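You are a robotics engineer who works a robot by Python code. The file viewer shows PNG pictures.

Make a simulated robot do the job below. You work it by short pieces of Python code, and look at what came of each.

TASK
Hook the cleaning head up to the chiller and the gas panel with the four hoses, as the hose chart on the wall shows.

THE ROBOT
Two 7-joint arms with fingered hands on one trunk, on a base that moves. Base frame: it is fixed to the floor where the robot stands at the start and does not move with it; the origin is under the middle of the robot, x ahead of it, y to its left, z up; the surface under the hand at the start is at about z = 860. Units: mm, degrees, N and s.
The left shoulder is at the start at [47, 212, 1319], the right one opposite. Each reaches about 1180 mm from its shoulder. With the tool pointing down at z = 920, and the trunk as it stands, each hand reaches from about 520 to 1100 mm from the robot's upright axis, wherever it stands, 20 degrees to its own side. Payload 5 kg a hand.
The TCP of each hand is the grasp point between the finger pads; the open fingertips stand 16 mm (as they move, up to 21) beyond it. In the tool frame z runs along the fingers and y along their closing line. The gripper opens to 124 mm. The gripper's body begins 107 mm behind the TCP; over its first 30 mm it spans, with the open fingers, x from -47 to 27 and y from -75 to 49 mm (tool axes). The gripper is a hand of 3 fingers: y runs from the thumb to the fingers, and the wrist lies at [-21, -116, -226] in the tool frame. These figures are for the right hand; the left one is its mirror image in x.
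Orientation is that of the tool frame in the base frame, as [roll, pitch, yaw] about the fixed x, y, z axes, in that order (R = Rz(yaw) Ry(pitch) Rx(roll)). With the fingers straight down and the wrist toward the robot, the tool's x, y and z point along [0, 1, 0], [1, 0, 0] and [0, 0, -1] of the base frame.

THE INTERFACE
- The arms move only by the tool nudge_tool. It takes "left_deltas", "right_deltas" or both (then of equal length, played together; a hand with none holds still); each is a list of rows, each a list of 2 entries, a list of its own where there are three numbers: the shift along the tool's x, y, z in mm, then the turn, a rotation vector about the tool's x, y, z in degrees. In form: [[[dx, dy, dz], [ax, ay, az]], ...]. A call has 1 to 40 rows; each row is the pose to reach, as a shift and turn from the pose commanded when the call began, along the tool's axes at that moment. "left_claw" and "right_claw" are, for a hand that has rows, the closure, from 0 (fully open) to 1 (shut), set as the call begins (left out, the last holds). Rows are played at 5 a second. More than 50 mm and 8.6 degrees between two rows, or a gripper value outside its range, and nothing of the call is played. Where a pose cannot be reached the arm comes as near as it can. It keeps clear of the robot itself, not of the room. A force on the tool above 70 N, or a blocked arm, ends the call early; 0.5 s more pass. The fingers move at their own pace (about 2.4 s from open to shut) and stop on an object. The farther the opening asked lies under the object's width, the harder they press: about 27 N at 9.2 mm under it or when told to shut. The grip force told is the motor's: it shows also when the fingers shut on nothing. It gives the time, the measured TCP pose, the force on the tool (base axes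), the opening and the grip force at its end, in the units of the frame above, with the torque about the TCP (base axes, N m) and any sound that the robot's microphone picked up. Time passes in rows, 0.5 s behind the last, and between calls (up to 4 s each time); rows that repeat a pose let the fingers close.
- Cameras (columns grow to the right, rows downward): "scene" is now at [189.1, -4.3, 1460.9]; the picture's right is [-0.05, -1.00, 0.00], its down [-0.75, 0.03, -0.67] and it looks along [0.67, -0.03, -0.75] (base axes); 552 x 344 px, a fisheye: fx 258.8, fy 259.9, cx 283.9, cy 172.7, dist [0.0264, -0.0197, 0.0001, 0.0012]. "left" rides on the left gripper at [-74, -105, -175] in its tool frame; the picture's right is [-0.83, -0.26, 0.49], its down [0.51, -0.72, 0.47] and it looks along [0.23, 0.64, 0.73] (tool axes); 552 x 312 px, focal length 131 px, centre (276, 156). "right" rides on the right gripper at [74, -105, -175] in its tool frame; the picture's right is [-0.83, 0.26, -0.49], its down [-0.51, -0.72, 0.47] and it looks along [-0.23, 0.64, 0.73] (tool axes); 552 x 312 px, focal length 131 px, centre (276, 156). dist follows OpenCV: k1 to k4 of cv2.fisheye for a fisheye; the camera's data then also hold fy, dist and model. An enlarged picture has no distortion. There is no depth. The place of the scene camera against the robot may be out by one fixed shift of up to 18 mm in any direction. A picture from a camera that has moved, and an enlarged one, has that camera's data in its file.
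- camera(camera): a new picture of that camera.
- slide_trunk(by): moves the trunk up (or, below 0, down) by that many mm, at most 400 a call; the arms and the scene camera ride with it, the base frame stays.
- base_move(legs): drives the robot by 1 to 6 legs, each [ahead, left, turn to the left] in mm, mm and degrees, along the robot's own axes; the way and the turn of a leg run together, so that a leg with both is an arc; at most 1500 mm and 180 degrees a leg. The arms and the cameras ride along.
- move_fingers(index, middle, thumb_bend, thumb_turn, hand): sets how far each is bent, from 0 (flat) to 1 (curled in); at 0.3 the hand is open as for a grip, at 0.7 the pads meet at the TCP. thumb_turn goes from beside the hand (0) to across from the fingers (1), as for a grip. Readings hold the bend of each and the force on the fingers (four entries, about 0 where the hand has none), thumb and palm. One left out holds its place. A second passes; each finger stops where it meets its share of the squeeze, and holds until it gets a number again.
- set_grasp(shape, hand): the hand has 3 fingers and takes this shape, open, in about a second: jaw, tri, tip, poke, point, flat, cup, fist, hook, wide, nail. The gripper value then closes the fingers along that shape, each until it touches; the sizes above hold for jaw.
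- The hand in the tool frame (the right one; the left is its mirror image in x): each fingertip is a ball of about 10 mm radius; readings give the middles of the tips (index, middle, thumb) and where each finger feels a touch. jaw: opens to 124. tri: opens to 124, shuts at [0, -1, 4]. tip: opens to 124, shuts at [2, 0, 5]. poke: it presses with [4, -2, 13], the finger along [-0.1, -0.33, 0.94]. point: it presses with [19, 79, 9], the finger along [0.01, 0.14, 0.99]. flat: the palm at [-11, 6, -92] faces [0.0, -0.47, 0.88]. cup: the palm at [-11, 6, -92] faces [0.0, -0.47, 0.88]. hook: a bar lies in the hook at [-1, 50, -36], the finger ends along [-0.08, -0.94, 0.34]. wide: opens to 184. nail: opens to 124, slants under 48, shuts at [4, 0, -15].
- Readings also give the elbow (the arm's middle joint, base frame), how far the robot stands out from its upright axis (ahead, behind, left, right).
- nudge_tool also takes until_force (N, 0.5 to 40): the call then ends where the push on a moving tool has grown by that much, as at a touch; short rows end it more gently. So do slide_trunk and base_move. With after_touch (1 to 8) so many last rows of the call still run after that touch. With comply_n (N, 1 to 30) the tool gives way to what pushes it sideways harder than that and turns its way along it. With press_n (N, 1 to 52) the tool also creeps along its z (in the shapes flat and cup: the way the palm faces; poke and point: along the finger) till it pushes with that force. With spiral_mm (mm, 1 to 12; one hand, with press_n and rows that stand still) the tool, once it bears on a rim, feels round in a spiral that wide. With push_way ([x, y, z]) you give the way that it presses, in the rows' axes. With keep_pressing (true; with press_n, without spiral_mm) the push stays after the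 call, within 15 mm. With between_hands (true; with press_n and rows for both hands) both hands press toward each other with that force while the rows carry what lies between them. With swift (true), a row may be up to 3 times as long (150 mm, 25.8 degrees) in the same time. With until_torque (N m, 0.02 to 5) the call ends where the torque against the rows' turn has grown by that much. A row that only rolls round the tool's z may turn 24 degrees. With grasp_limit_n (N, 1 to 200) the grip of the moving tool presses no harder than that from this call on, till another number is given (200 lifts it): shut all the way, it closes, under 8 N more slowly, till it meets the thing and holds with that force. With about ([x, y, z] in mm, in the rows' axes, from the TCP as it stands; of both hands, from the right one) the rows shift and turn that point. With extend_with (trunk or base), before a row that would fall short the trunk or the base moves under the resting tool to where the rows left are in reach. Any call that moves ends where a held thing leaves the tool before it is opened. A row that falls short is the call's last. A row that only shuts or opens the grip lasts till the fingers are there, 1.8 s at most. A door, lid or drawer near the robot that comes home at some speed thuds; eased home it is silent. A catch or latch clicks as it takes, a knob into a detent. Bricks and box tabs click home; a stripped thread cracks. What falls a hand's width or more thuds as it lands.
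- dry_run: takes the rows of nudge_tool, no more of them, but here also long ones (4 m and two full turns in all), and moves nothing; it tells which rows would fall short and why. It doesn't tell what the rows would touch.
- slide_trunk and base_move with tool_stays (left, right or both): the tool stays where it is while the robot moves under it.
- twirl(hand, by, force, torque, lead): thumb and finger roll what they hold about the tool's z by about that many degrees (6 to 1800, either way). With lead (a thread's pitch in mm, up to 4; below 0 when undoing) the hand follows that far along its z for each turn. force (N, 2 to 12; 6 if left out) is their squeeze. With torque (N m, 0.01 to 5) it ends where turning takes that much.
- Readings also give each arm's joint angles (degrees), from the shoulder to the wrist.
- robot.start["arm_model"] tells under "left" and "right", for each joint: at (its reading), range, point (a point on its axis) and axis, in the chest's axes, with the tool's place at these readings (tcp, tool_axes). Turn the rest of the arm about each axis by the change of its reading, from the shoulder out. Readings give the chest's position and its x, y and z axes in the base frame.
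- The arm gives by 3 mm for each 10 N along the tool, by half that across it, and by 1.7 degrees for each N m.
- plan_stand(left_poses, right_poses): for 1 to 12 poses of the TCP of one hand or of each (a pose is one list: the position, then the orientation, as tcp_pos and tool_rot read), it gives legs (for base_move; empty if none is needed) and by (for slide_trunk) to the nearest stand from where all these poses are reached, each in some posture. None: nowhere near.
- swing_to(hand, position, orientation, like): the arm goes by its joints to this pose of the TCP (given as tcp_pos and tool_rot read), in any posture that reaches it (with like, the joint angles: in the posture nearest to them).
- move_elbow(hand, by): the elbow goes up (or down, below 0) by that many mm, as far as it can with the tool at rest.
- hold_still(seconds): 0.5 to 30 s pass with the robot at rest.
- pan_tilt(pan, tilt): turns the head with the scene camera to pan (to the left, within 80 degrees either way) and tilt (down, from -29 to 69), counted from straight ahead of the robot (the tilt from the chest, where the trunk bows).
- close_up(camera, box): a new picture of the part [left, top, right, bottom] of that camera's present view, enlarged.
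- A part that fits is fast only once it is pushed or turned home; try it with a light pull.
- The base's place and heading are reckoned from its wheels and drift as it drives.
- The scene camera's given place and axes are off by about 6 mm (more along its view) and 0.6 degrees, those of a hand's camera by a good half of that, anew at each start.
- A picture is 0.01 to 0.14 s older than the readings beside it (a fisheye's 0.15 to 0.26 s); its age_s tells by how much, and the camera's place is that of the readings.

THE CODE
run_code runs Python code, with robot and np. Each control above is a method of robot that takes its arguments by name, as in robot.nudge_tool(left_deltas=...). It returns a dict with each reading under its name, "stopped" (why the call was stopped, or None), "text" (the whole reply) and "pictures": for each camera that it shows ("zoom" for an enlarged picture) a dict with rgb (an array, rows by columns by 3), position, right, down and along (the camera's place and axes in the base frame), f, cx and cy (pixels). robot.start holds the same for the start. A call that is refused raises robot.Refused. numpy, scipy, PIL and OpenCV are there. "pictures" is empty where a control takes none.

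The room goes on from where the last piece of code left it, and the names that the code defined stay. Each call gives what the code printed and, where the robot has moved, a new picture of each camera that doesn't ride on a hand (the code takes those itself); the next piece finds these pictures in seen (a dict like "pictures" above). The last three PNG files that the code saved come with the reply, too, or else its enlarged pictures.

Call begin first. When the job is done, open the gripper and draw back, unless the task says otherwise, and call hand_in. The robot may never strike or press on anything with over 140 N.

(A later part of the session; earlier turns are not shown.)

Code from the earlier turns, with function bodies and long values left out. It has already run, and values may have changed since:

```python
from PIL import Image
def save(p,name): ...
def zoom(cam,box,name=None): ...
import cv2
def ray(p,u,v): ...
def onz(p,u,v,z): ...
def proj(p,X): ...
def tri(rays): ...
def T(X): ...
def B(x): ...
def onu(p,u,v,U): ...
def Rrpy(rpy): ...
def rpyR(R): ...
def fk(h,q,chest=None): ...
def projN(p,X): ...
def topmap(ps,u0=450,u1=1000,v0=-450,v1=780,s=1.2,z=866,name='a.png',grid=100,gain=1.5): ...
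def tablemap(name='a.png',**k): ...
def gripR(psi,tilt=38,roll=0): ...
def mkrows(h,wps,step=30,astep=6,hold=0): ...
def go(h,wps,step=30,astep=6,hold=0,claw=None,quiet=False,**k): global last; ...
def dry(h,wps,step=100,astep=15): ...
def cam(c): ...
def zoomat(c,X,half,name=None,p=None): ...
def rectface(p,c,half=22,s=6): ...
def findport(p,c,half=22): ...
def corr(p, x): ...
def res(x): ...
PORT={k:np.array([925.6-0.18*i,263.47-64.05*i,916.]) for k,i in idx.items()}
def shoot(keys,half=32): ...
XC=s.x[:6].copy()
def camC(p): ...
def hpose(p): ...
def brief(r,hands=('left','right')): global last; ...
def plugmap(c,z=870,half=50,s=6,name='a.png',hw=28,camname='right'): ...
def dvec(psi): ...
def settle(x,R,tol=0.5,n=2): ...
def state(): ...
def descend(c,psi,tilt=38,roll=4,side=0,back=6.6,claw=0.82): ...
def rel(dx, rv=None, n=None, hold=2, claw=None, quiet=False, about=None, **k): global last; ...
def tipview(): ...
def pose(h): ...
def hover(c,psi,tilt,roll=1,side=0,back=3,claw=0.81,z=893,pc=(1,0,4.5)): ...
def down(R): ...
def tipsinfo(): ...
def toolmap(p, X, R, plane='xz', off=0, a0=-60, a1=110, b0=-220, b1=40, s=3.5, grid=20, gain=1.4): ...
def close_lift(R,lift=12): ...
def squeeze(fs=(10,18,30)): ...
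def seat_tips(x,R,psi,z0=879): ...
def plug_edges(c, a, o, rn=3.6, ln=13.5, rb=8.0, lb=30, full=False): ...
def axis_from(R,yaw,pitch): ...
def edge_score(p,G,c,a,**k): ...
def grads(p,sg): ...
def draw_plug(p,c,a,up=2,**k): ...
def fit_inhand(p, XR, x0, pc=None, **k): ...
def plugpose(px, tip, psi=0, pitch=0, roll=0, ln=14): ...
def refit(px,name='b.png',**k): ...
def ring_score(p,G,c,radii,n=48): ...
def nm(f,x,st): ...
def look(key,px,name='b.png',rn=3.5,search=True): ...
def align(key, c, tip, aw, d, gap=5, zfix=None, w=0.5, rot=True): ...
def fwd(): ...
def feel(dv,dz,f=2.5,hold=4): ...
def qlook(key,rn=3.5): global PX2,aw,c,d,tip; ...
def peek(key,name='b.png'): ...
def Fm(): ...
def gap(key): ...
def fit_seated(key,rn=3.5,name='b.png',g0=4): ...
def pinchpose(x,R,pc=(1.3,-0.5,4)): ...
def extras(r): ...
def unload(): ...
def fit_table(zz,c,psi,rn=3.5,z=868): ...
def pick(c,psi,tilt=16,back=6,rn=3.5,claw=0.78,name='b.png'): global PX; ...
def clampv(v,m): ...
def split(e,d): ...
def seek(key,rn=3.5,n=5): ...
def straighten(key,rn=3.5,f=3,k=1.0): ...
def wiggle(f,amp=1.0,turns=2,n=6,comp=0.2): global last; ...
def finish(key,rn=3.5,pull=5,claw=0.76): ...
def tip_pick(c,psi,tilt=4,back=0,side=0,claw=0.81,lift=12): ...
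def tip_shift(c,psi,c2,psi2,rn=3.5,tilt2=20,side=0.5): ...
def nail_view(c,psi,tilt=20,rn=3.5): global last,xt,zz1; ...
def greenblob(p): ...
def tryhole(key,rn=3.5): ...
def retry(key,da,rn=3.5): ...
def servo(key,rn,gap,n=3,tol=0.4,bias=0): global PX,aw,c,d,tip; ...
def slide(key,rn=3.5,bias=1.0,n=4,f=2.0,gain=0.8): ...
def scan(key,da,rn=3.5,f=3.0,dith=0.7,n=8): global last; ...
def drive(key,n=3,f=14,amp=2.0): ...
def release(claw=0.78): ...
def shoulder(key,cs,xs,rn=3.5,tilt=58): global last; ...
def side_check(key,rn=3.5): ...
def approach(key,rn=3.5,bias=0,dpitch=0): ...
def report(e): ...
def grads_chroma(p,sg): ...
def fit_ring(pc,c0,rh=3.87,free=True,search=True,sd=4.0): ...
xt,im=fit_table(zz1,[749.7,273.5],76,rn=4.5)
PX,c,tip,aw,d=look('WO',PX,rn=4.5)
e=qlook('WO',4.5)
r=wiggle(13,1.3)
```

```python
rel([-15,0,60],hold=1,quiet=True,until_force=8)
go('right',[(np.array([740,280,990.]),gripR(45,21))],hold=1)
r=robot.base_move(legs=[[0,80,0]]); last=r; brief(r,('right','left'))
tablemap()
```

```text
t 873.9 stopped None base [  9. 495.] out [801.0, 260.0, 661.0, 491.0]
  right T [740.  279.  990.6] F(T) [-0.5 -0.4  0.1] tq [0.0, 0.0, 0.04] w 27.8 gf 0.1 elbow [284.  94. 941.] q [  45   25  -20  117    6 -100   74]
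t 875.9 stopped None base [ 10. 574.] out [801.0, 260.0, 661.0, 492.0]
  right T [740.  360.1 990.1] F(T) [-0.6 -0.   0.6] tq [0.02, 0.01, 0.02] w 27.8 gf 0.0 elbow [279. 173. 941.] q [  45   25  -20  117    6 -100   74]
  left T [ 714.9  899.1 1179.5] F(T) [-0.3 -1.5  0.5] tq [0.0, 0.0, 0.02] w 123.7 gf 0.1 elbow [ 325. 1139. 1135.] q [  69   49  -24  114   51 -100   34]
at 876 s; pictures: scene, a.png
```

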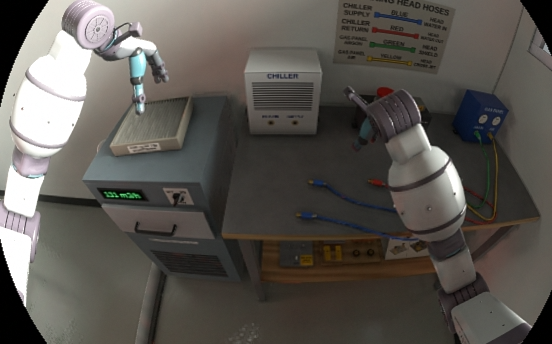

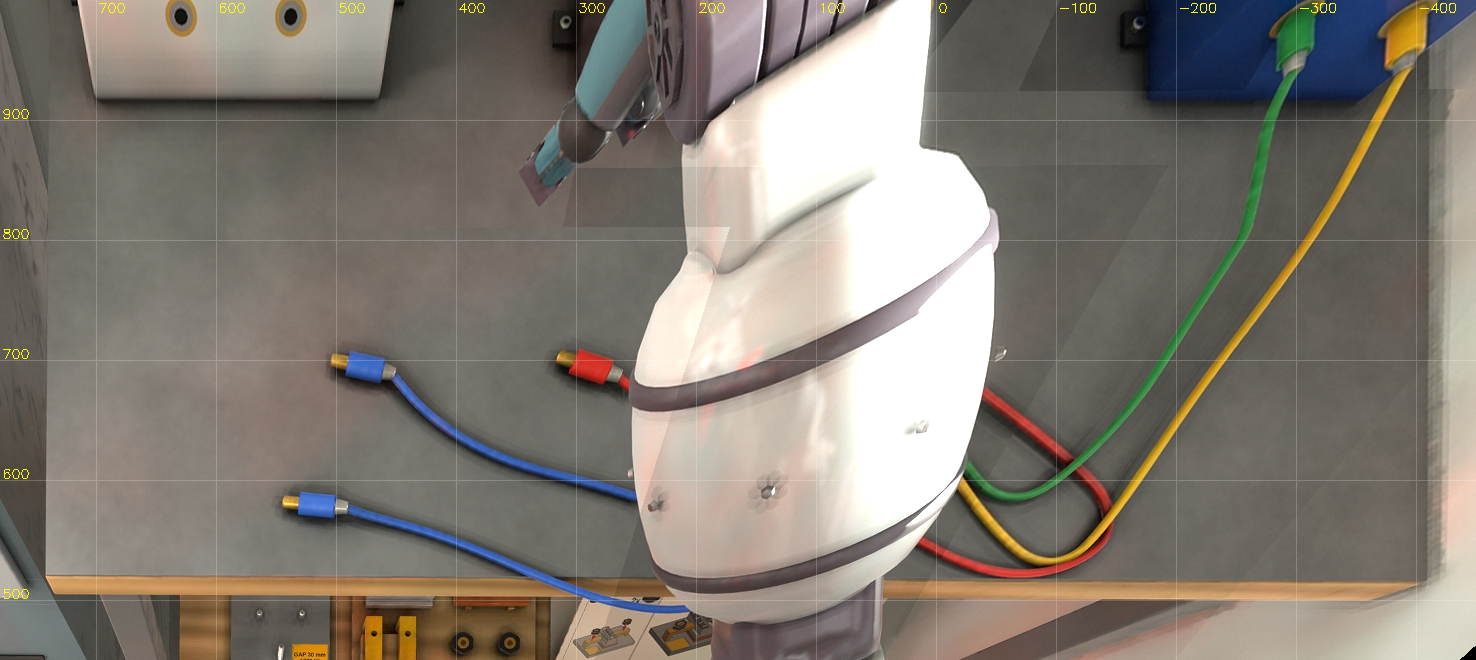

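```python
zz=zoomat('scene',[922,585,970],150)
im=np.clip(zz['rgb']*1.4,0,255).astype(np.uint8); im=cv2.resize(im,None,fx=2,fy=2,interpolation=cv2.INTER_CUBIC)
for z in range(860,1141,40):
    for v in range(460,721,20):
        a,b=proj(zz,B([920,v,z])); cv2.circle(im,(int(a*2+1),int(b*2+1)),2,(255,0,0),-1)
    cv2.putText(im,str(z),(int(a*2)-40,int(b*2)),0,0.45,(255,255,0),1)
Image.fromarray(im).save('a.png')
p=cam('right'); print(T(p['position']))
zz=zoomat('scene',T(p['position']),70); Image.fromarray(cv2.resize(np.clip(zz['rgb']*1.3,0,255).astype(np.uint8),None,fx=2,fy=2,interpolation=cv2.INTER_CUBIC)).save('b.png'); print(zz['f'],np.linalg.norm(np.array(p['position'])-zz['position']))
Image.fromarray(p['rgb']).resize((1104,624),Image.LANCZOS).save('r.png')
```

```text
[ 668.58  438.45 1180.4 ]
816.4 562.5300969725976
at 876 s; pictures: a.png, b.png, r.png
```

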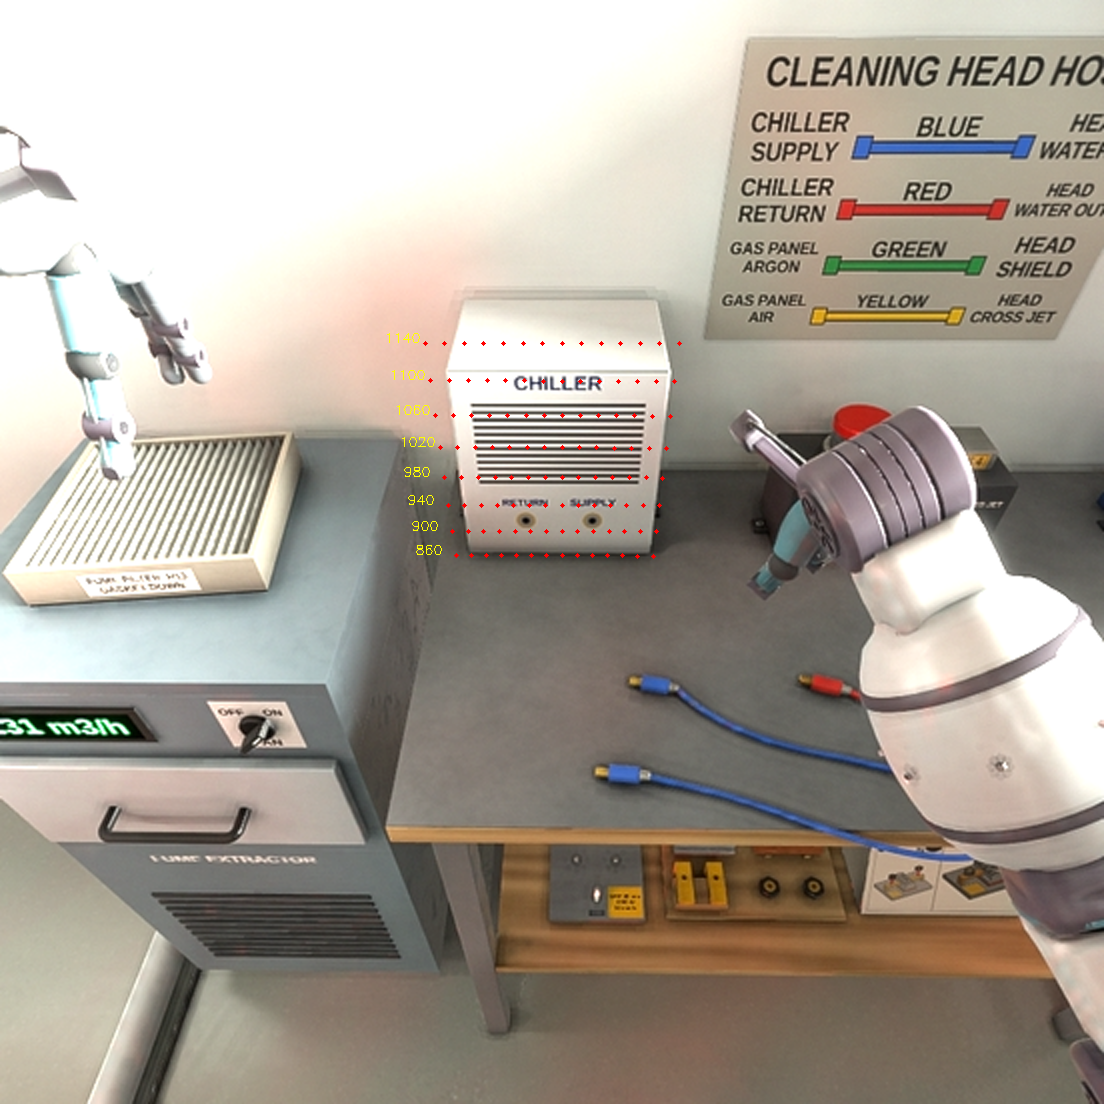

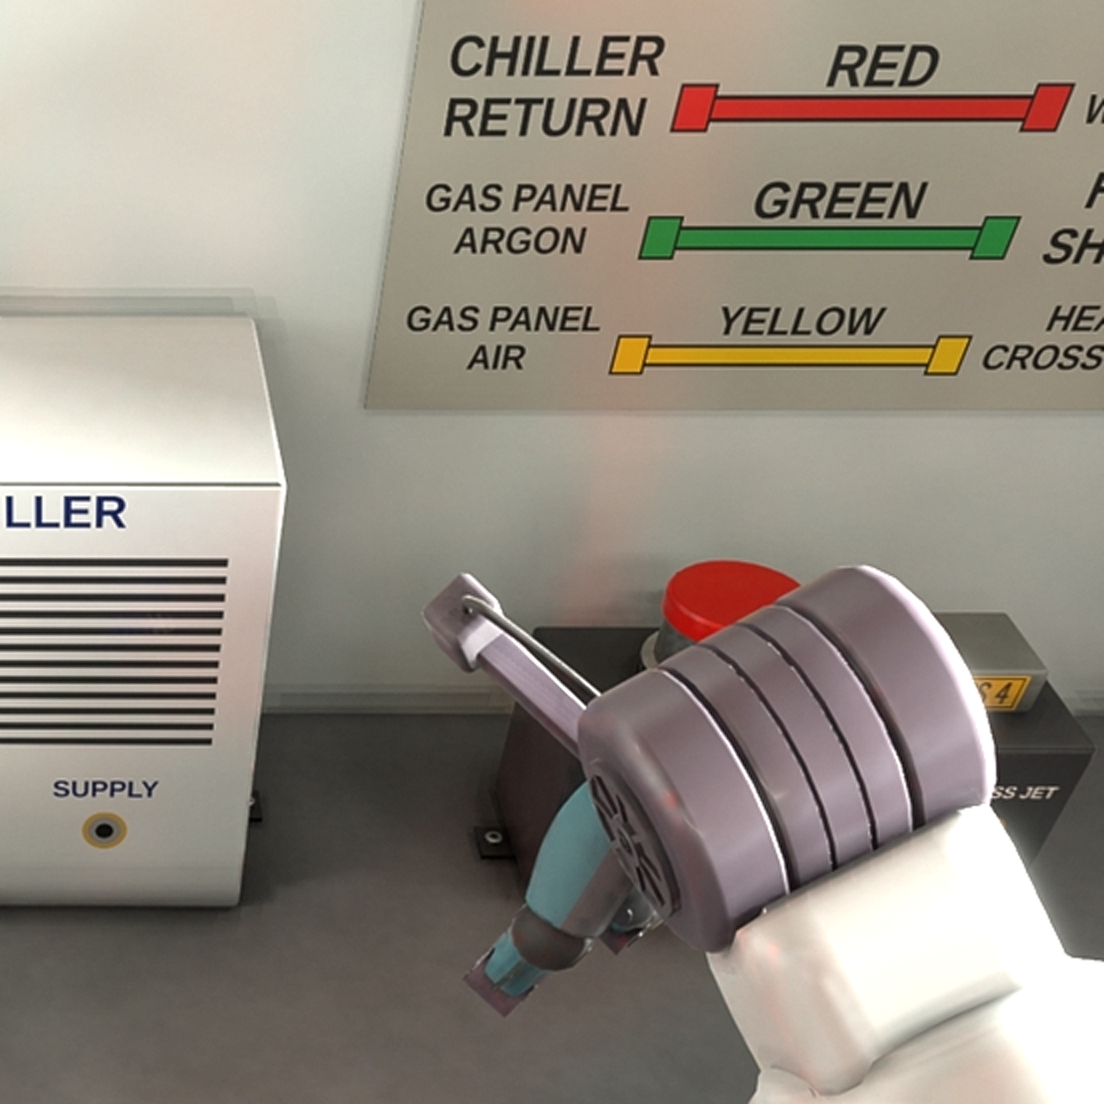

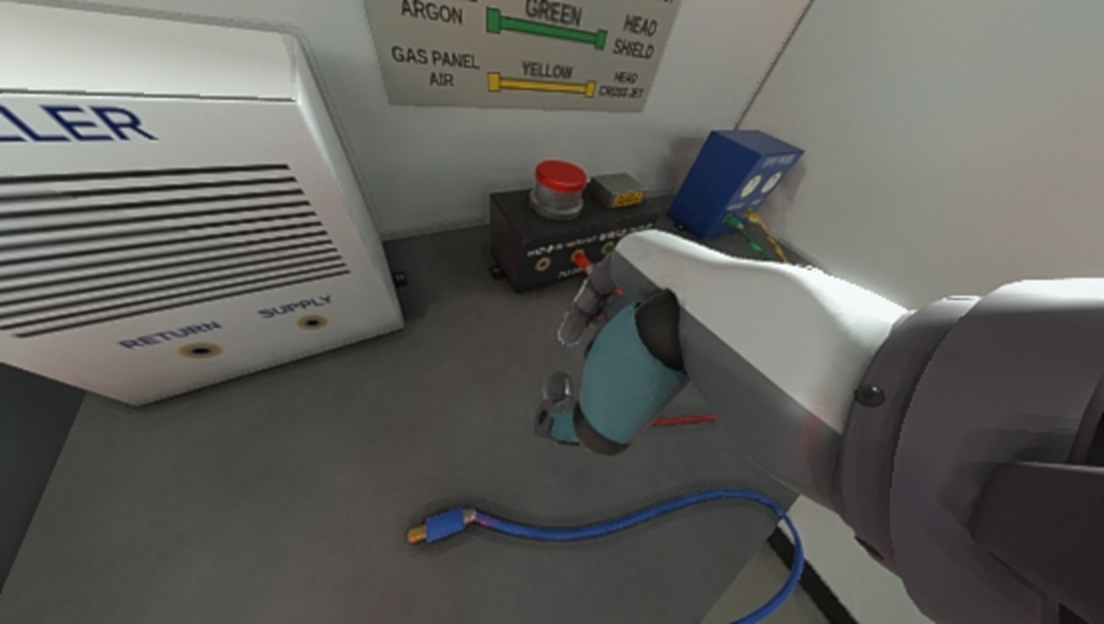

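```python
PORT['RET']=np.array([923.,626,915]); PORT['SUP']=np.array([923.,542,915])
p=cam('right')
for k in ('RET','SUP'):
    zz=corr(zoomat('right',PORT[k],18,None,p),XC); cc,dd=fit_ring(zz,PORT[k],4.87); print(k,cc.round(1))
last=robot.move_elbow(hand='right',by=60); brief(last,('right',))
go('right',[(np.array([690,255,960.]),gripR(70,27))],hold=0)
nail_view(np.array([696,291.]),73,tilt=27,rn=4.5); print(xt)
```

```text
RET [924.5 626.  914.8]
SUP [924.  542.4 915.1]
t 876.8 stopped None base [ 10. 574.] out [801.0, 260.0, 661.0, 562.0]
  right T [740.2 360.2 990.3] F(T) [0.4 0.7 0.3] tq [-0.01, 0.05, 0.01] w 27.8 gf 0.1 elbow [294. 109. 988.] q [ 50  35 -30 117  13 -98  85]
t 878.2 stopped None base [ 10. 574.] out [801.0, 260.0, 661.0, 696.0]
  right T [687.6 255.1 958.7] F(T) [ 0.9 -0.2 -0.2] tq [0.0, 0.0, -0.01] w 27.8 gf 0.2 elbow [ 160.  -25. 1050.] q [ 32  55 -15 117  44 -64  63]
t 880.2 stopped None base [ 10. 574.] out [801.0, 260.0, 661.0, 686.0]
  right T [685.1 249.4 900.2] F(T) [ 0.1 -0.2 -0.3] tq [0.01, -0.01, 0.0] w 27.8 gf 0.0 elbow [ 139.  -14. 1034.] q [ 28  53 -16 114  40 -58  61]
on table [694.9 292.3  70.2] 5.16
[694.95 292.3   70.23]
at 880 s; pictures: scene, a.png
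```

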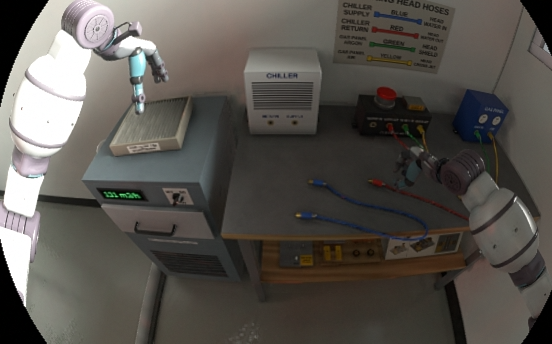

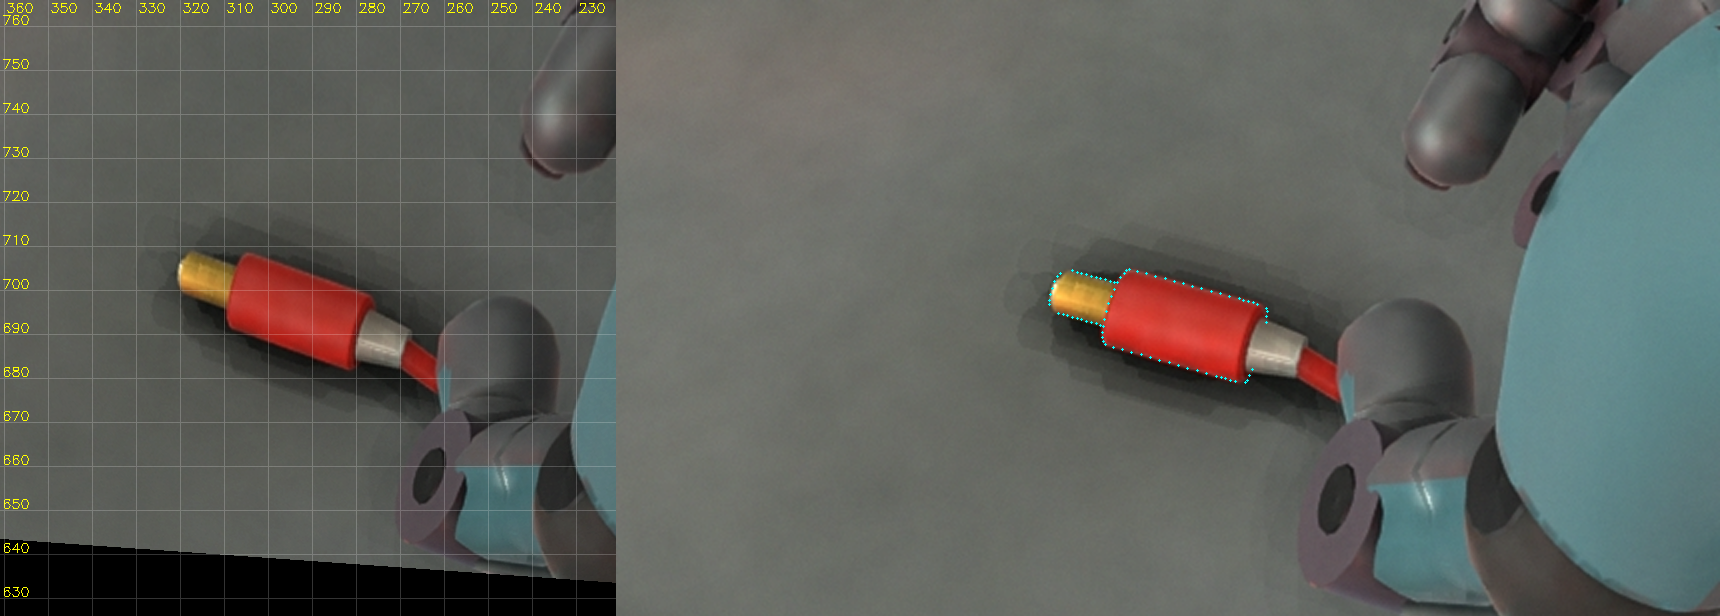

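```python
PORT['RET']=np.array([924.5,626,914.8]); PORT['SUP']=np.array([924.,542.4,915.1])
pick(xt[:2],xt[2],tilt=27,back=6,rn=4.5)
brief(last,('right',))
```

```text
at [695.5 292.3 874.1] err [ 1.3  2.4 -0.9]
  seat [694.2 288.9 855. ] [1.7, 0.0, 0.0, 0.1, 2.0, 0.0] [[-2.2, 18.4, -7.3], None, [-2.6, -17.7, -5.5]]
   tips [  6.7  13.5 -15.4] [  2.7 -17.4 -17.5] dist 31.2 w 11.6 ff [4.4, 0.0, 0.0, 0.1, 5.6, 0.1] touch [[2.8, 8.1, -12.6], None, [1.8, -10.4, -13.7]]
12 11.7   tips [  5.9  13.2 -14.6] [  2.7 -17.4 -17.5] dist 30.9 w 10.5 ff [9.2, 0.0, 0.1, 0.0, 11.5, 0.0] touch [[4.7, 6.2, -14.7], None, [2.8, -10.5, -14.5]]
30 27.2   tips [  9.   12.3 -15.2] [  1.8 -17.6 -17.5] dist 30.8 w 6.6 ff [24.9, 0.1, 0.1, 0.0, 29.5, 0.0] touch [[7.3, 6.0, -13.9], None, [3.9, -9.4, -12.4]]
12.4   tips [  6.3  12.6 -13.9] [  5.3 -17.1 -16.1] dist 29.8 w 7.9 ff [11.6, 0.0, 0.1, 0.0, 11.1, 0.0] touch [[5.9, 5.9, -13.2], None, [3.8, -9.2, -15.2]]
in hand [23.2 -0.5 -0.  -0.6 31. ] 3.72
t 890.8 stopped None base [ 10. 574.] out [801.0, 260.0, 661.0, 653.0]
  right T [693.6 288.3 869.1] F(T) [ 0.1  0.1 -0. ] tq [-0.04, 0.03, 0.0] w 7.9 gf 12.4 elbow [154.  17. 998.] q [ 29  47 -19 113  32 -61  66]
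  extra {'right_touch': [[5.9, 5.9, -13.2], None, [3.8, -9.2, -15.2]]}
at 891 s; pictures: scene, b.png
```

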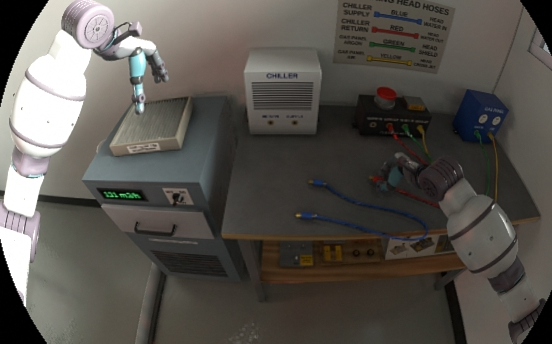

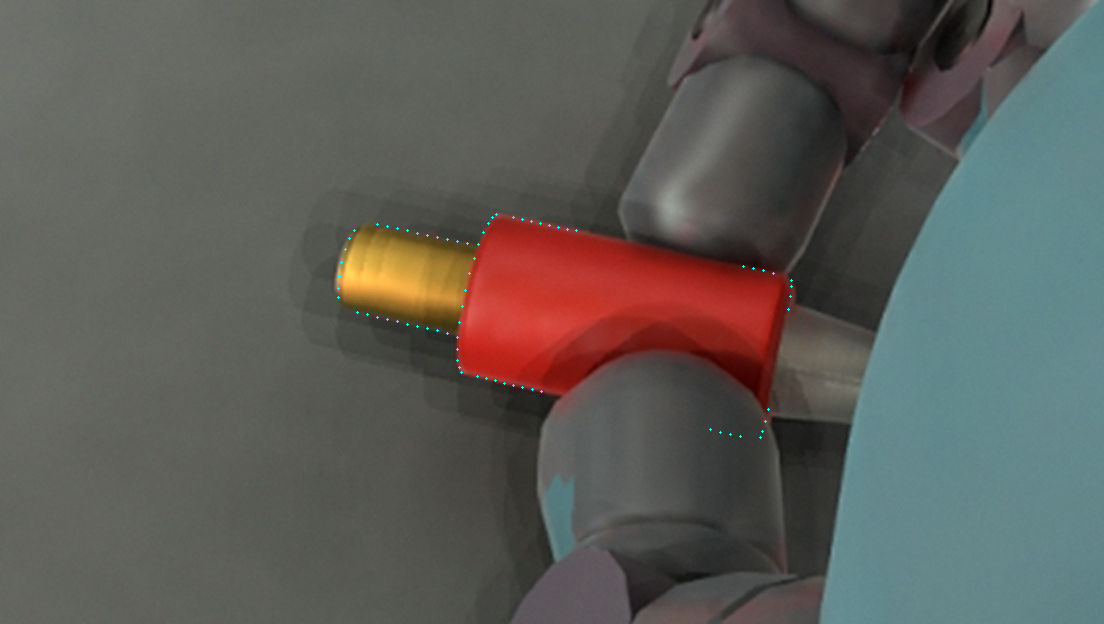

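```python
wps=[plugpose(PX,[745,335,892],62),plugpose(PX,[835,420,900],55)]
r=go('right',wps,step=12,astep=4,hold=2,until_force=6); tipsinfo()
tablemap()
```

```text
t 898.0 stopped None base [ 10. 574.] out [855.0, 260.0, 661.0, 512.0]
  right T [816.  393.  887.2] F(T) [-0.7 -1.5 -0.5] tq [0.01, -0.03, 0.01] w 8.1 gf 12.1 elbow [269. 157. 938.] q [ 43  28 -26 102  13 -70  76]
  extra {'right_touch': [[5.8, 6.4, -14.2], None, [3.5, -8.9, -13.4]]}
   tips [  6.3  12.6 -13.9] [  3.2 -17.1 -15.9] dist 29.9 w 8.1 ff [12.0, 0.1, 0.0, 0.1, 11.8, 0.0] touch [[5.8, 6.4, -14.2], None, [3.5, -8.9, -13.4]]
at 898 s; pictures: scene, a.png
```

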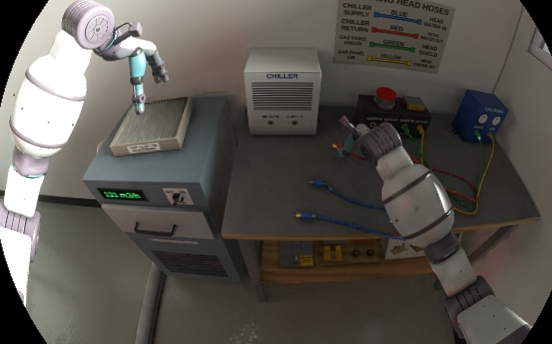

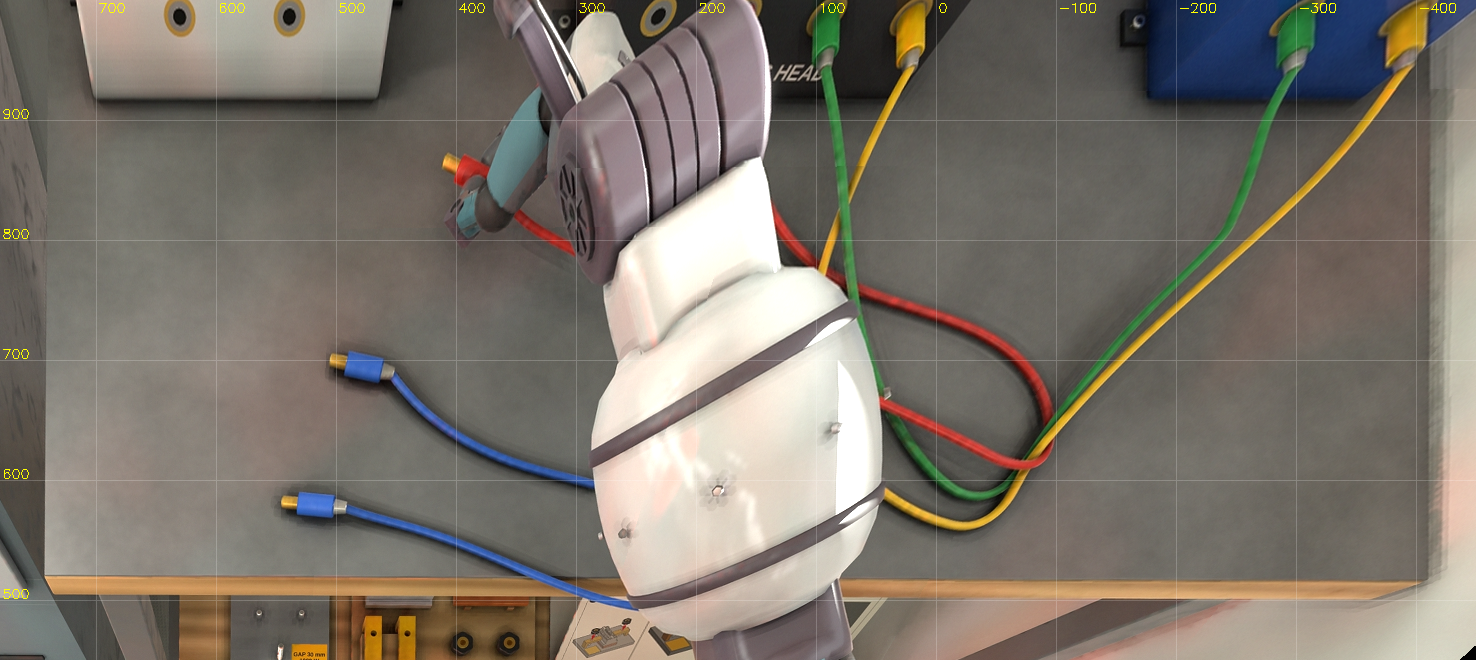

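```python
zz=zoomat('scene',[640,-30,866],34); Image.fromarray(cv2.resize(np.clip(zz['rgb']*2.0,0,255).astype(np.uint8),None,fx=2,fy=2,interpolation=cv2.INTER_CUBIC)).save('b.png')
p=cam('right'); Image.fromarray(p['rgb']).resize((1104,624),Image.LANCZOS).save('r.png')
```

```text
at 898 s; pictures: b.png, r.png
```

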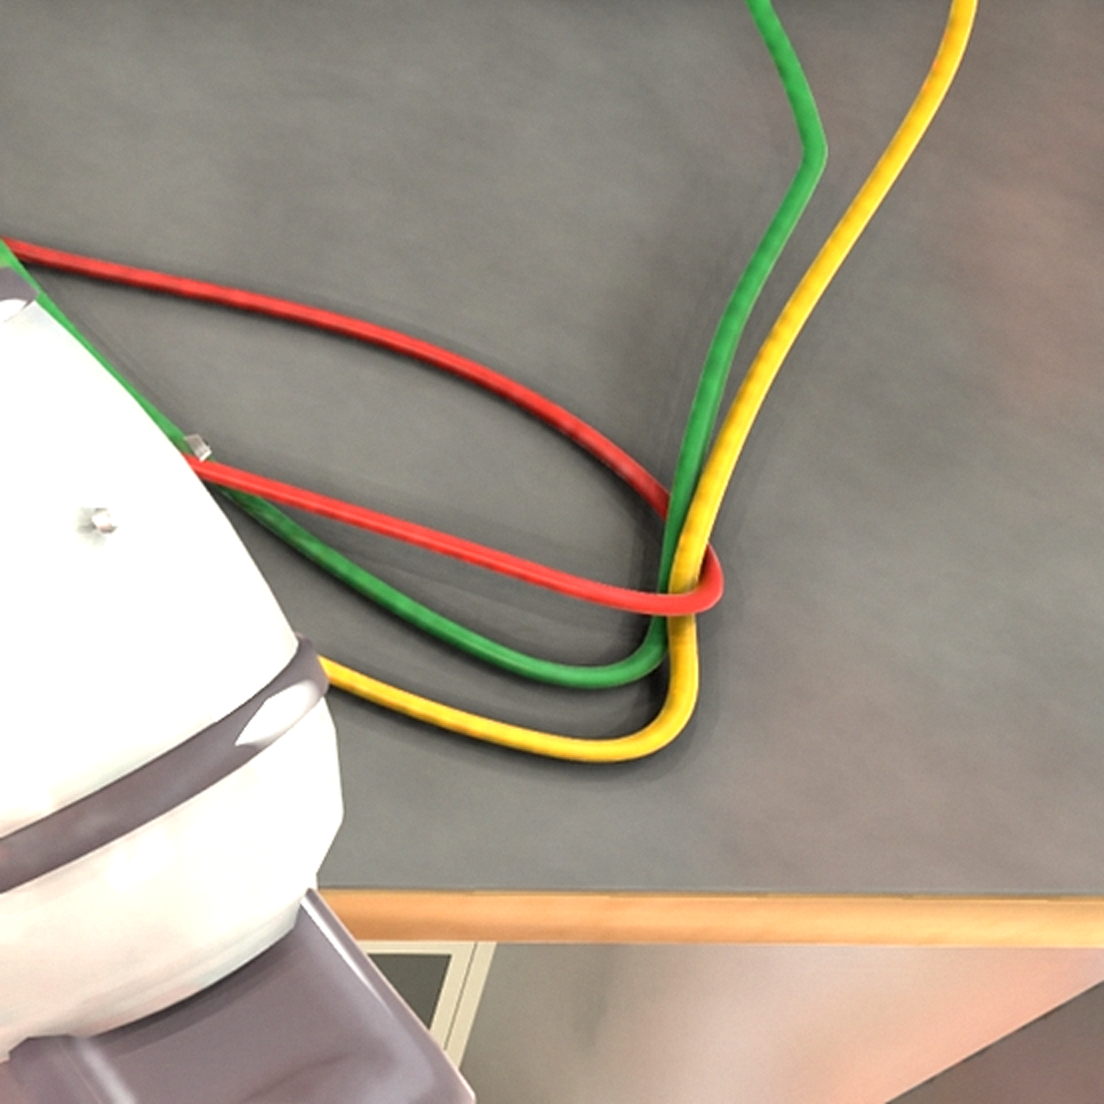

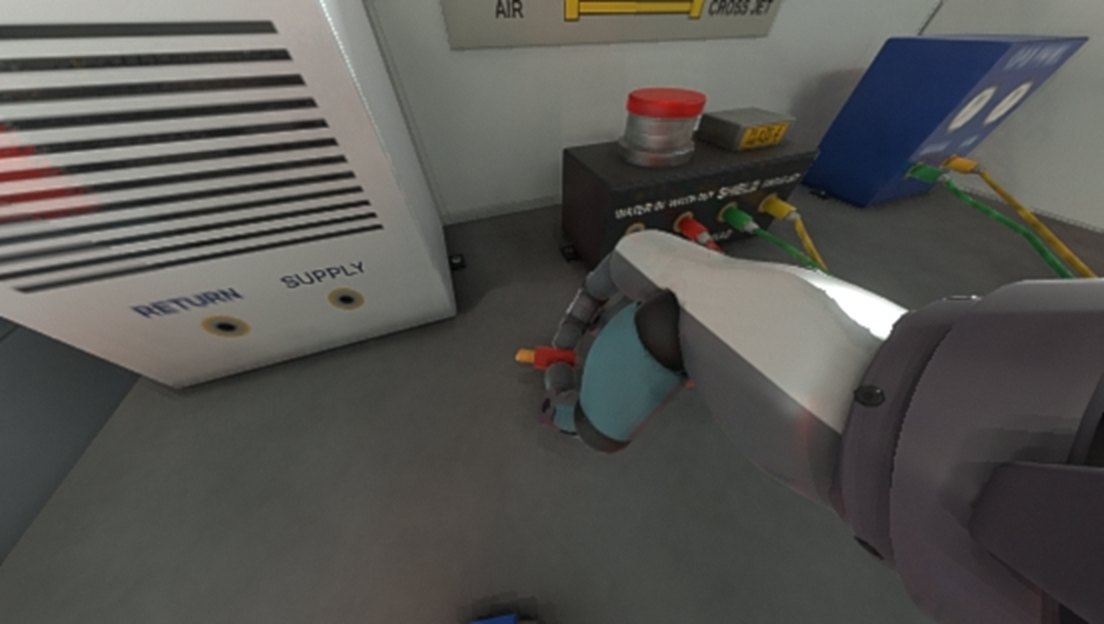

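```python
wps=[plugpose(PX,[812,392,886],58),plugpose(PX,[806,384,874],58)]
r=go('right',wps,step=8,astep=4,hold=2,until_force=4); tipsinfo()
R=pose('right')[1]
r=rel([0,0,0],hold=8,press_n=2,push_way=down(R)); tipsinfo()
```

```text
t 900.8 stopped None base [ 10. 574.] out [830.0, 260.0, 661.0, 552.0]
  right T [788.2 355.7 863. ] F(T) [-0.1 -0.1 -0. ] tq [0.01, -0.01, 0.01] w 8.2 gf 11.7 elbow [231. 116. 944.] q [ 39  33 -24 104  18 -65  73]
  extra {'right_touch': [[5.1, 5.9, -13.5], None, [3.3, -10.2, -13.8]]}
   tips [  6.3  12.6 -13.9] [  3.2 -17.1 -15.9] dist 29.9 w 8.2 ff [12.2, 0.0, 0.0, 0.1, 11.8, 0.0] touch [[5.1, 5.9, -13.5], None, [3.3, -10.2, -13.8]]
t 902.9 stopped None base [ 10. 574.] out [830.0, 260.0, 661.0, 551.0]
  right T [788.6 355.7 855.7] F(T) [ 0.1 -0.  -0.2] tq [0.0, 0.01, 0.04] w 8.4 gf 12.3 elbow [230. 119. 942.] q [ 38  33 -24 103  18 -64  73]
  extra {'right_touch': [[5.2, 5.8, -14.0], None, [3.0, -10.0, -14.4]]}
   tips [  6.3  12.6 -13.9] [  4.5 -17.3 -15.9] dist 30.0 w 8.4 ff [12.5, 0.1, 0.0, 0.0, 12.4, 0.1] touch [[5.2, 5.8, -14.0], None, [3.0, -10.0, -14.4]]
at 903 s; pictures: scene
```

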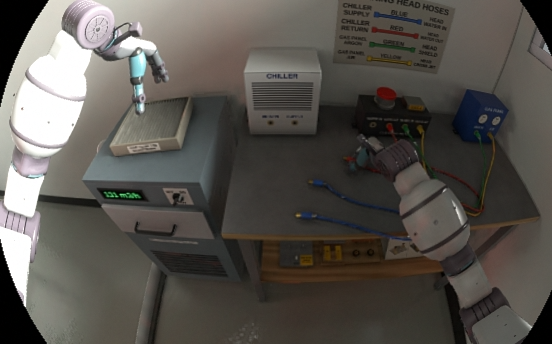

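```python
rel([0,0,0],hold=7,claw=0.76,quiet=True)
rel([0,0,20],n=3,hold=0,quiet=True); r=rel([0,0,90],hold=1); tipsinfo()
last=robot.move_elbow(hand='right',by=40)
go('right',[(np.array([680,330,990.]),gripR(60,20))],hold=1)
r=robot.base_move(legs=[[0,-300,0]]); last=r; brief(r,('right',))
p=cam('right'); Image.fromarray(p['rgb']).resize((1104,624),Image.LANCZOS).save('r.png')
tablemap()
```

```text
t 908.3 stopped None base [ 10. 574.] out [836.0, 260.0, 661.0, 563.0]
  right T [787.2 356.7 963.6] F(T) [-0.2  0.  -0.2] tq [0.0, 0.01, 0.0] w 30.4 gf 0.1 elbow [264. 106. 968.] q [ 44  34 -22 110  22 -76  73]
   tips [  4.2  24.3 -14.1] [  2.4 -26.1 -17.2] dist 50.5 w 30.4 ff [0.1, 0.0, 0.1, 0.0, 0.0, 0.1] touch None
t 910.7 stopped None base [ 10. 574.] out [802.0, 260.0, 661.0, 667.0]
  right T [679.2 328.7 989. ] F(T) [ 0.  -1.5  0.7] tq [-0.02, 0.04, -0.01] w 30.4 gf 0.2 elbow [ 231.    5. 1050.] q [ 46  51 -30 125  29 -85  81]
t 913.7 stopped None base [ 14. 279.] out [801.0, 260.0, 660.0, 668.0]
  right T [680.1  33.3 990.1] F(T) [ 0.2 -0.3  0.6] tq [-0.02, 0.03, 0.02] w 30.4 gf 0.1 elbow [ 233. -288. 1049.] q [ 46  51 -30 125  30 -85  81]
at 914 s; pictures: scene, r.png, a.png
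```

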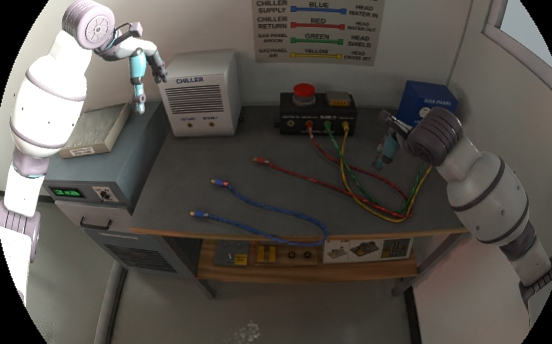

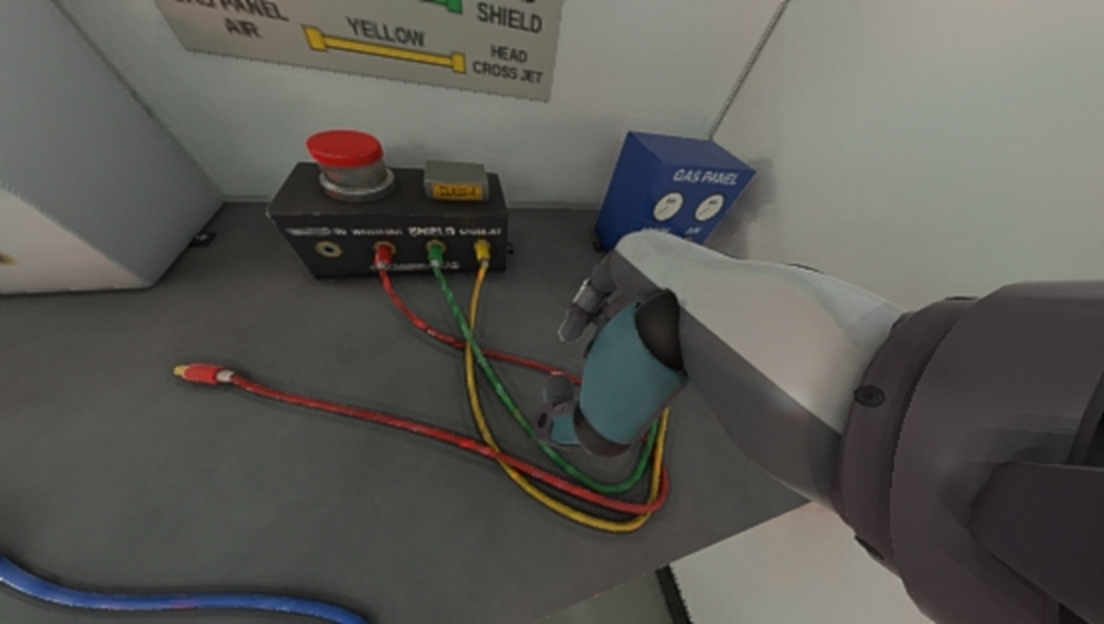

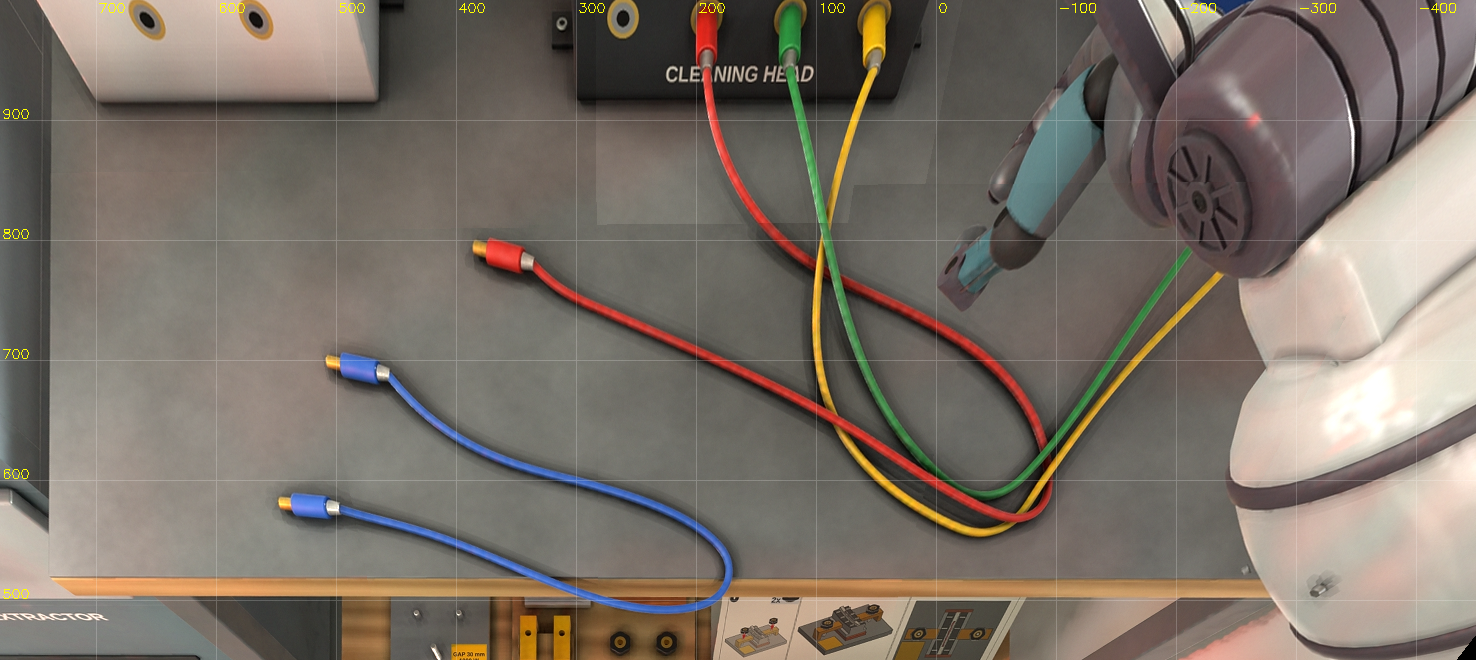

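```python
last=robot.set_grasp(shape='point',hand='right'); print(last['right_fingertips'])
tp=np.array(last['right_fingertips'][0])
def pegpose(x,psi=25,tilt=8,roll=0):
    R=gripR(psi,tilt,roll); return np.array(x,float)-T(R@tp),R
for psi in (10,25,40):
    for roll in (0,-10,10):
        x,R=pegpose([820,135,875],psi,8,roll)
        print(psi,roll,'finger dir',T(R@np.array([0.01,0.14,0.99])).round(2),'wrist',(x+T(R@np.array([-21,-116,-226]))).round(),'thumb',(x+T(R@np.array(last['right_fingertips'][2]))).round(),'mid',(x+T(R@np.array(last['right_fingertips'][1]))).round())
for psi in (25,45):
    dry('right',[pegpose([820,135,960],psi),pegpose([820,135,875],psi),pegpose([800,0,873],psi),pegpose([700,-130,873],psi),pegpose([640,-220,873],psi)])
```

```text
[[18.8, 82.5, -1.5], [-13.0, -8.4, -67.4], [24.0, 39.9, -33.9]]
10 0 finger dir [ 0.17 -0.11 -0.98] wrist [ 716.  318. 1092.] thumb [813. 177. 908.] mid [764. 217. 936.]
10 -10 finger dir [ 0.2  -0.28 -0.94] wrist [ 710.  352. 1054.] thumb [812. 182. 900.] mid [763. 227. 919.]
10 10 finger dir [ 0.14  0.06 -0.99] wrist [ 723.  278. 1123.] thumb [814. 171. 915.] mid [766. 206. 951.]
25 0 finger dir [ 0.19 -0.06 -0.98] wrist [ 672.  285. 1092.] thumb [803. 174. 908.] mid [745. 200. 936.]
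25 -10 finger dir [ 0.26 -0.22 -0.94] wrist [ 657.  316. 1054.] thumb [800. 178. 900.] mid [741. 209. 919.]
25 10 finger dir [ 0.12  0.09 -0.99] wrist [ 689.  248. 1123.] thumb [805. 168. 915.] mid [750. 189. 951.]
40 0 finger dir [ 0.2  -0.01 -0.98] wrist [ 638.  242. 1092.] thumb [793. 168. 908.] mid [730. 178. 936.]
40 -10 finger dir [ 0.31 -0.14 -0.94] wrist [ 616.  268. 1054.] thumb [790. 172. 900.] mid [725. 186. 919.]
40 10 finger dir [ 0.09  0.12 -0.99] wrist [ 664.  210. 1123.] thumb [797. 163. 915.] mid [738. 169. 951.]
every row is in reach
right fingertips at the last pose, as now bent (base frame): [[526.0, -424.0, 874.0], [478.0, -337.0, 934.0], [523.0, -383.0, 906.0]]
every row is in reach
right fingertips at the last pose, as now bent (base frame): [[526.0, -424.0, 874.0], [451.0, -359.0, 934.0], [509.0, -386.0, 906.0]]
at 915 s; pictures: scene
```

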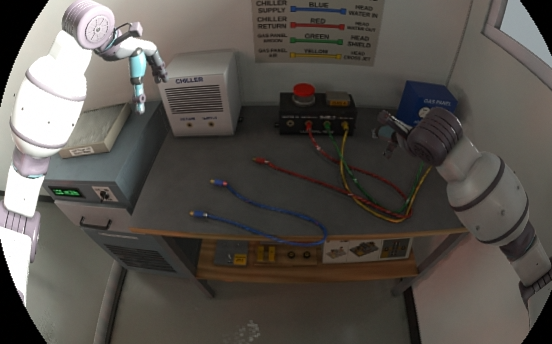

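```python
last=robot.hold_still(seconds=1.0); print(last['right_fingertips'])
tp=np.array(last['right_fingertips'][0])
r=go('right',[pegpose([822,138,960],25,8,8),pegpose([822,138,925],25,8,8)],step=20,hold=2,until_force=5)
state()
p=cam('right'); Image.fromarray(p['rgb']).resize((1104,624),Image.LANCZOS).save('r.png')
zz=zoomat('right',[820,130,880],50,None,p); im=cv2.resize(np.clip(zz['rgb']*1.4,0,255).astype(np.uint8),None,fx=2,fy=2,interpolation=cv2.INTER_CUBIC)
for z in range(860,921,10):
    a,b=proj(zz,B([822,138,z])); cv2.circle(im,(int(a*2+1),int(b*2+1)),3,(255,0,255),-1)
Image.fromarray(im).save('b.png')
```

```text
[[18.7, 77.1, -0.3], [-14.5, -9.2, -70.6], [23.8, 36.8, -32.0]]
t 925.9 stopped None base [ 14. 279.] out [825.0, 260.0, 661.0, 475.0]
  right T [774.5 200.  932.6] F(T) [-0.3 -0.1 -0.4] tq [0.0, -0.04, 0.0] w 0.2 gf 0.0 elbow [ 441. -103. 1079.] q [  74   25  -61   95   29 -112  117]
TCP [773.7 199.9 933. ] tips [array([822.7, 138.1, 925.2]), array([ 752.1,  189.6, 1001.6]), array([808.5, 170.6, 962.5])] ff [0.1, 0.0, 0.1, 0.0, 0.0, 0.0] touch None
at 926 s; pictures: scene, r.png, b.png
```

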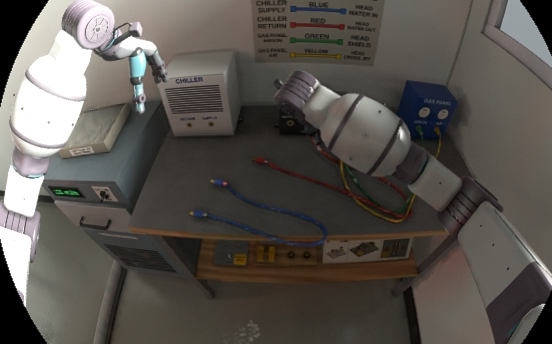

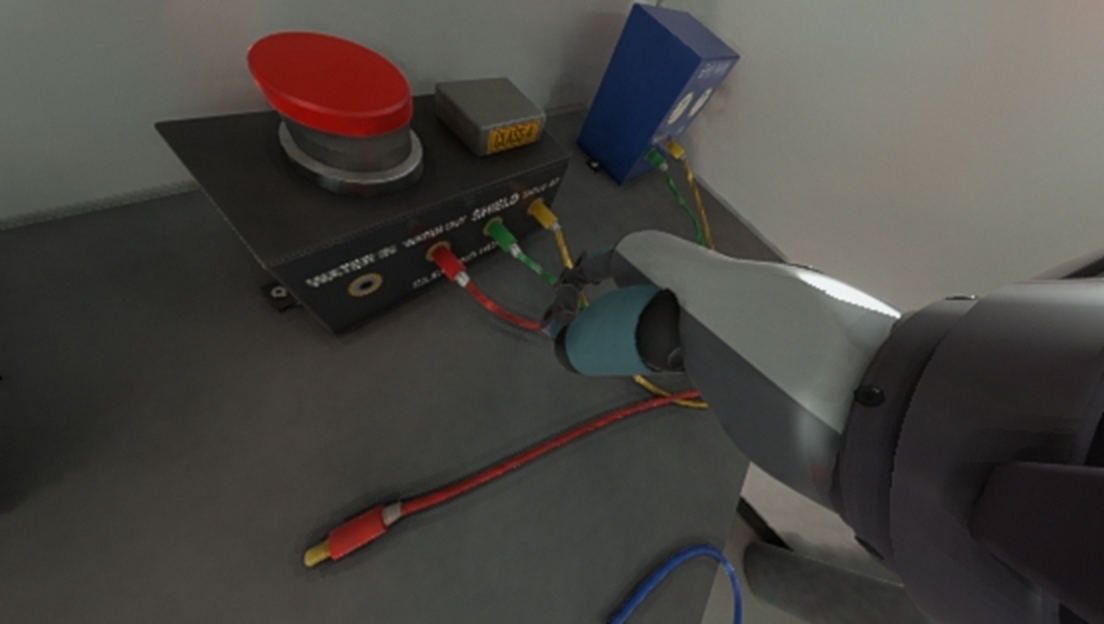

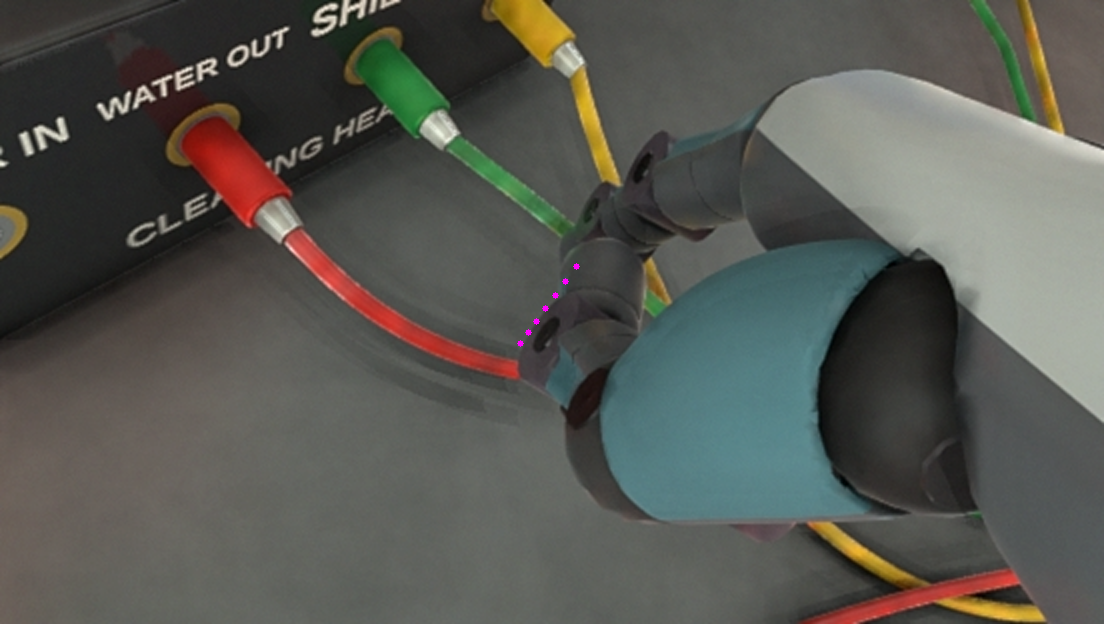

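```python
r=go('right',[pegpose([824,136,885],25,8,6),pegpose([826,128,874],25,8,6)],step=10,hold=2,until_force=3); state()
if not r['stopped']:
    r=go('right',[pegpose([824,80,874],25,8,6),pegpose([805,10,874],25,8,4),pegpose([760,-70,874],25,8,2)],step=10,hold=2,until_force=4); state()
p=cam('right'); Image.fromarray(p['rgb']).resize((1104,624),Image.LANCZOS).save('r.png')
tablemap()
```

```text
t 928.7 stopped None base [ 14. 279.] out [825.0, 260.0, 661.0, 478.0]
  right T [774.7 189.5 877.9] F(T) [-0.1 -0.2  0.2] tq [0.04, 0.03, 0.04] w 0.2 gf 0.0 elbow [ 424. -101. 1061.] q [  72   25  -63   93   26 -108  118]
TCP [774.1 190.3 877.7] tips [array([823.3, 128.3, 872.3]), array([751.4, 181.8, 946.2]), array([808.5, 161.7, 908.5])] ff [0.1, 0.0, 0.0, 0.0, 0.0, 0.0] touch None
t 937.4 stopped stopped in row 22 (right hand): the force on the tool changed by as much as was asked; the commanded pose now lies on the row's line, as far along as the tool got base [ 14. 279.] out [801.0, 260.0, 661.0, 625.0]
  right T [721.5   8.6 874.7] F(T) [-0.4  0.5 -0.7] tq [0.05, 0.02, -0.02] w 0.2 gf 0.1 elbow [ 334. -250. 1088.] q [  66   46  -61  107   26 -102  115]
  extra {'stopped in row 22 (right hand)': "the force on the tool changed by as much as was asked; the commanded pose now lies on the row's line, as far along as the tool got"}
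TCP [721.5   8.2 874.5] tips [array([770.4, -55.8, 873.5]), array([696.6,   3.7, 942.6]), array([755. , -18. , 908.2])] ff [0.0, 0.0, 0.1, 0.0, 0.0, 0.1] touch None
at 937 s; pictures: scene, r.png, a.png
```

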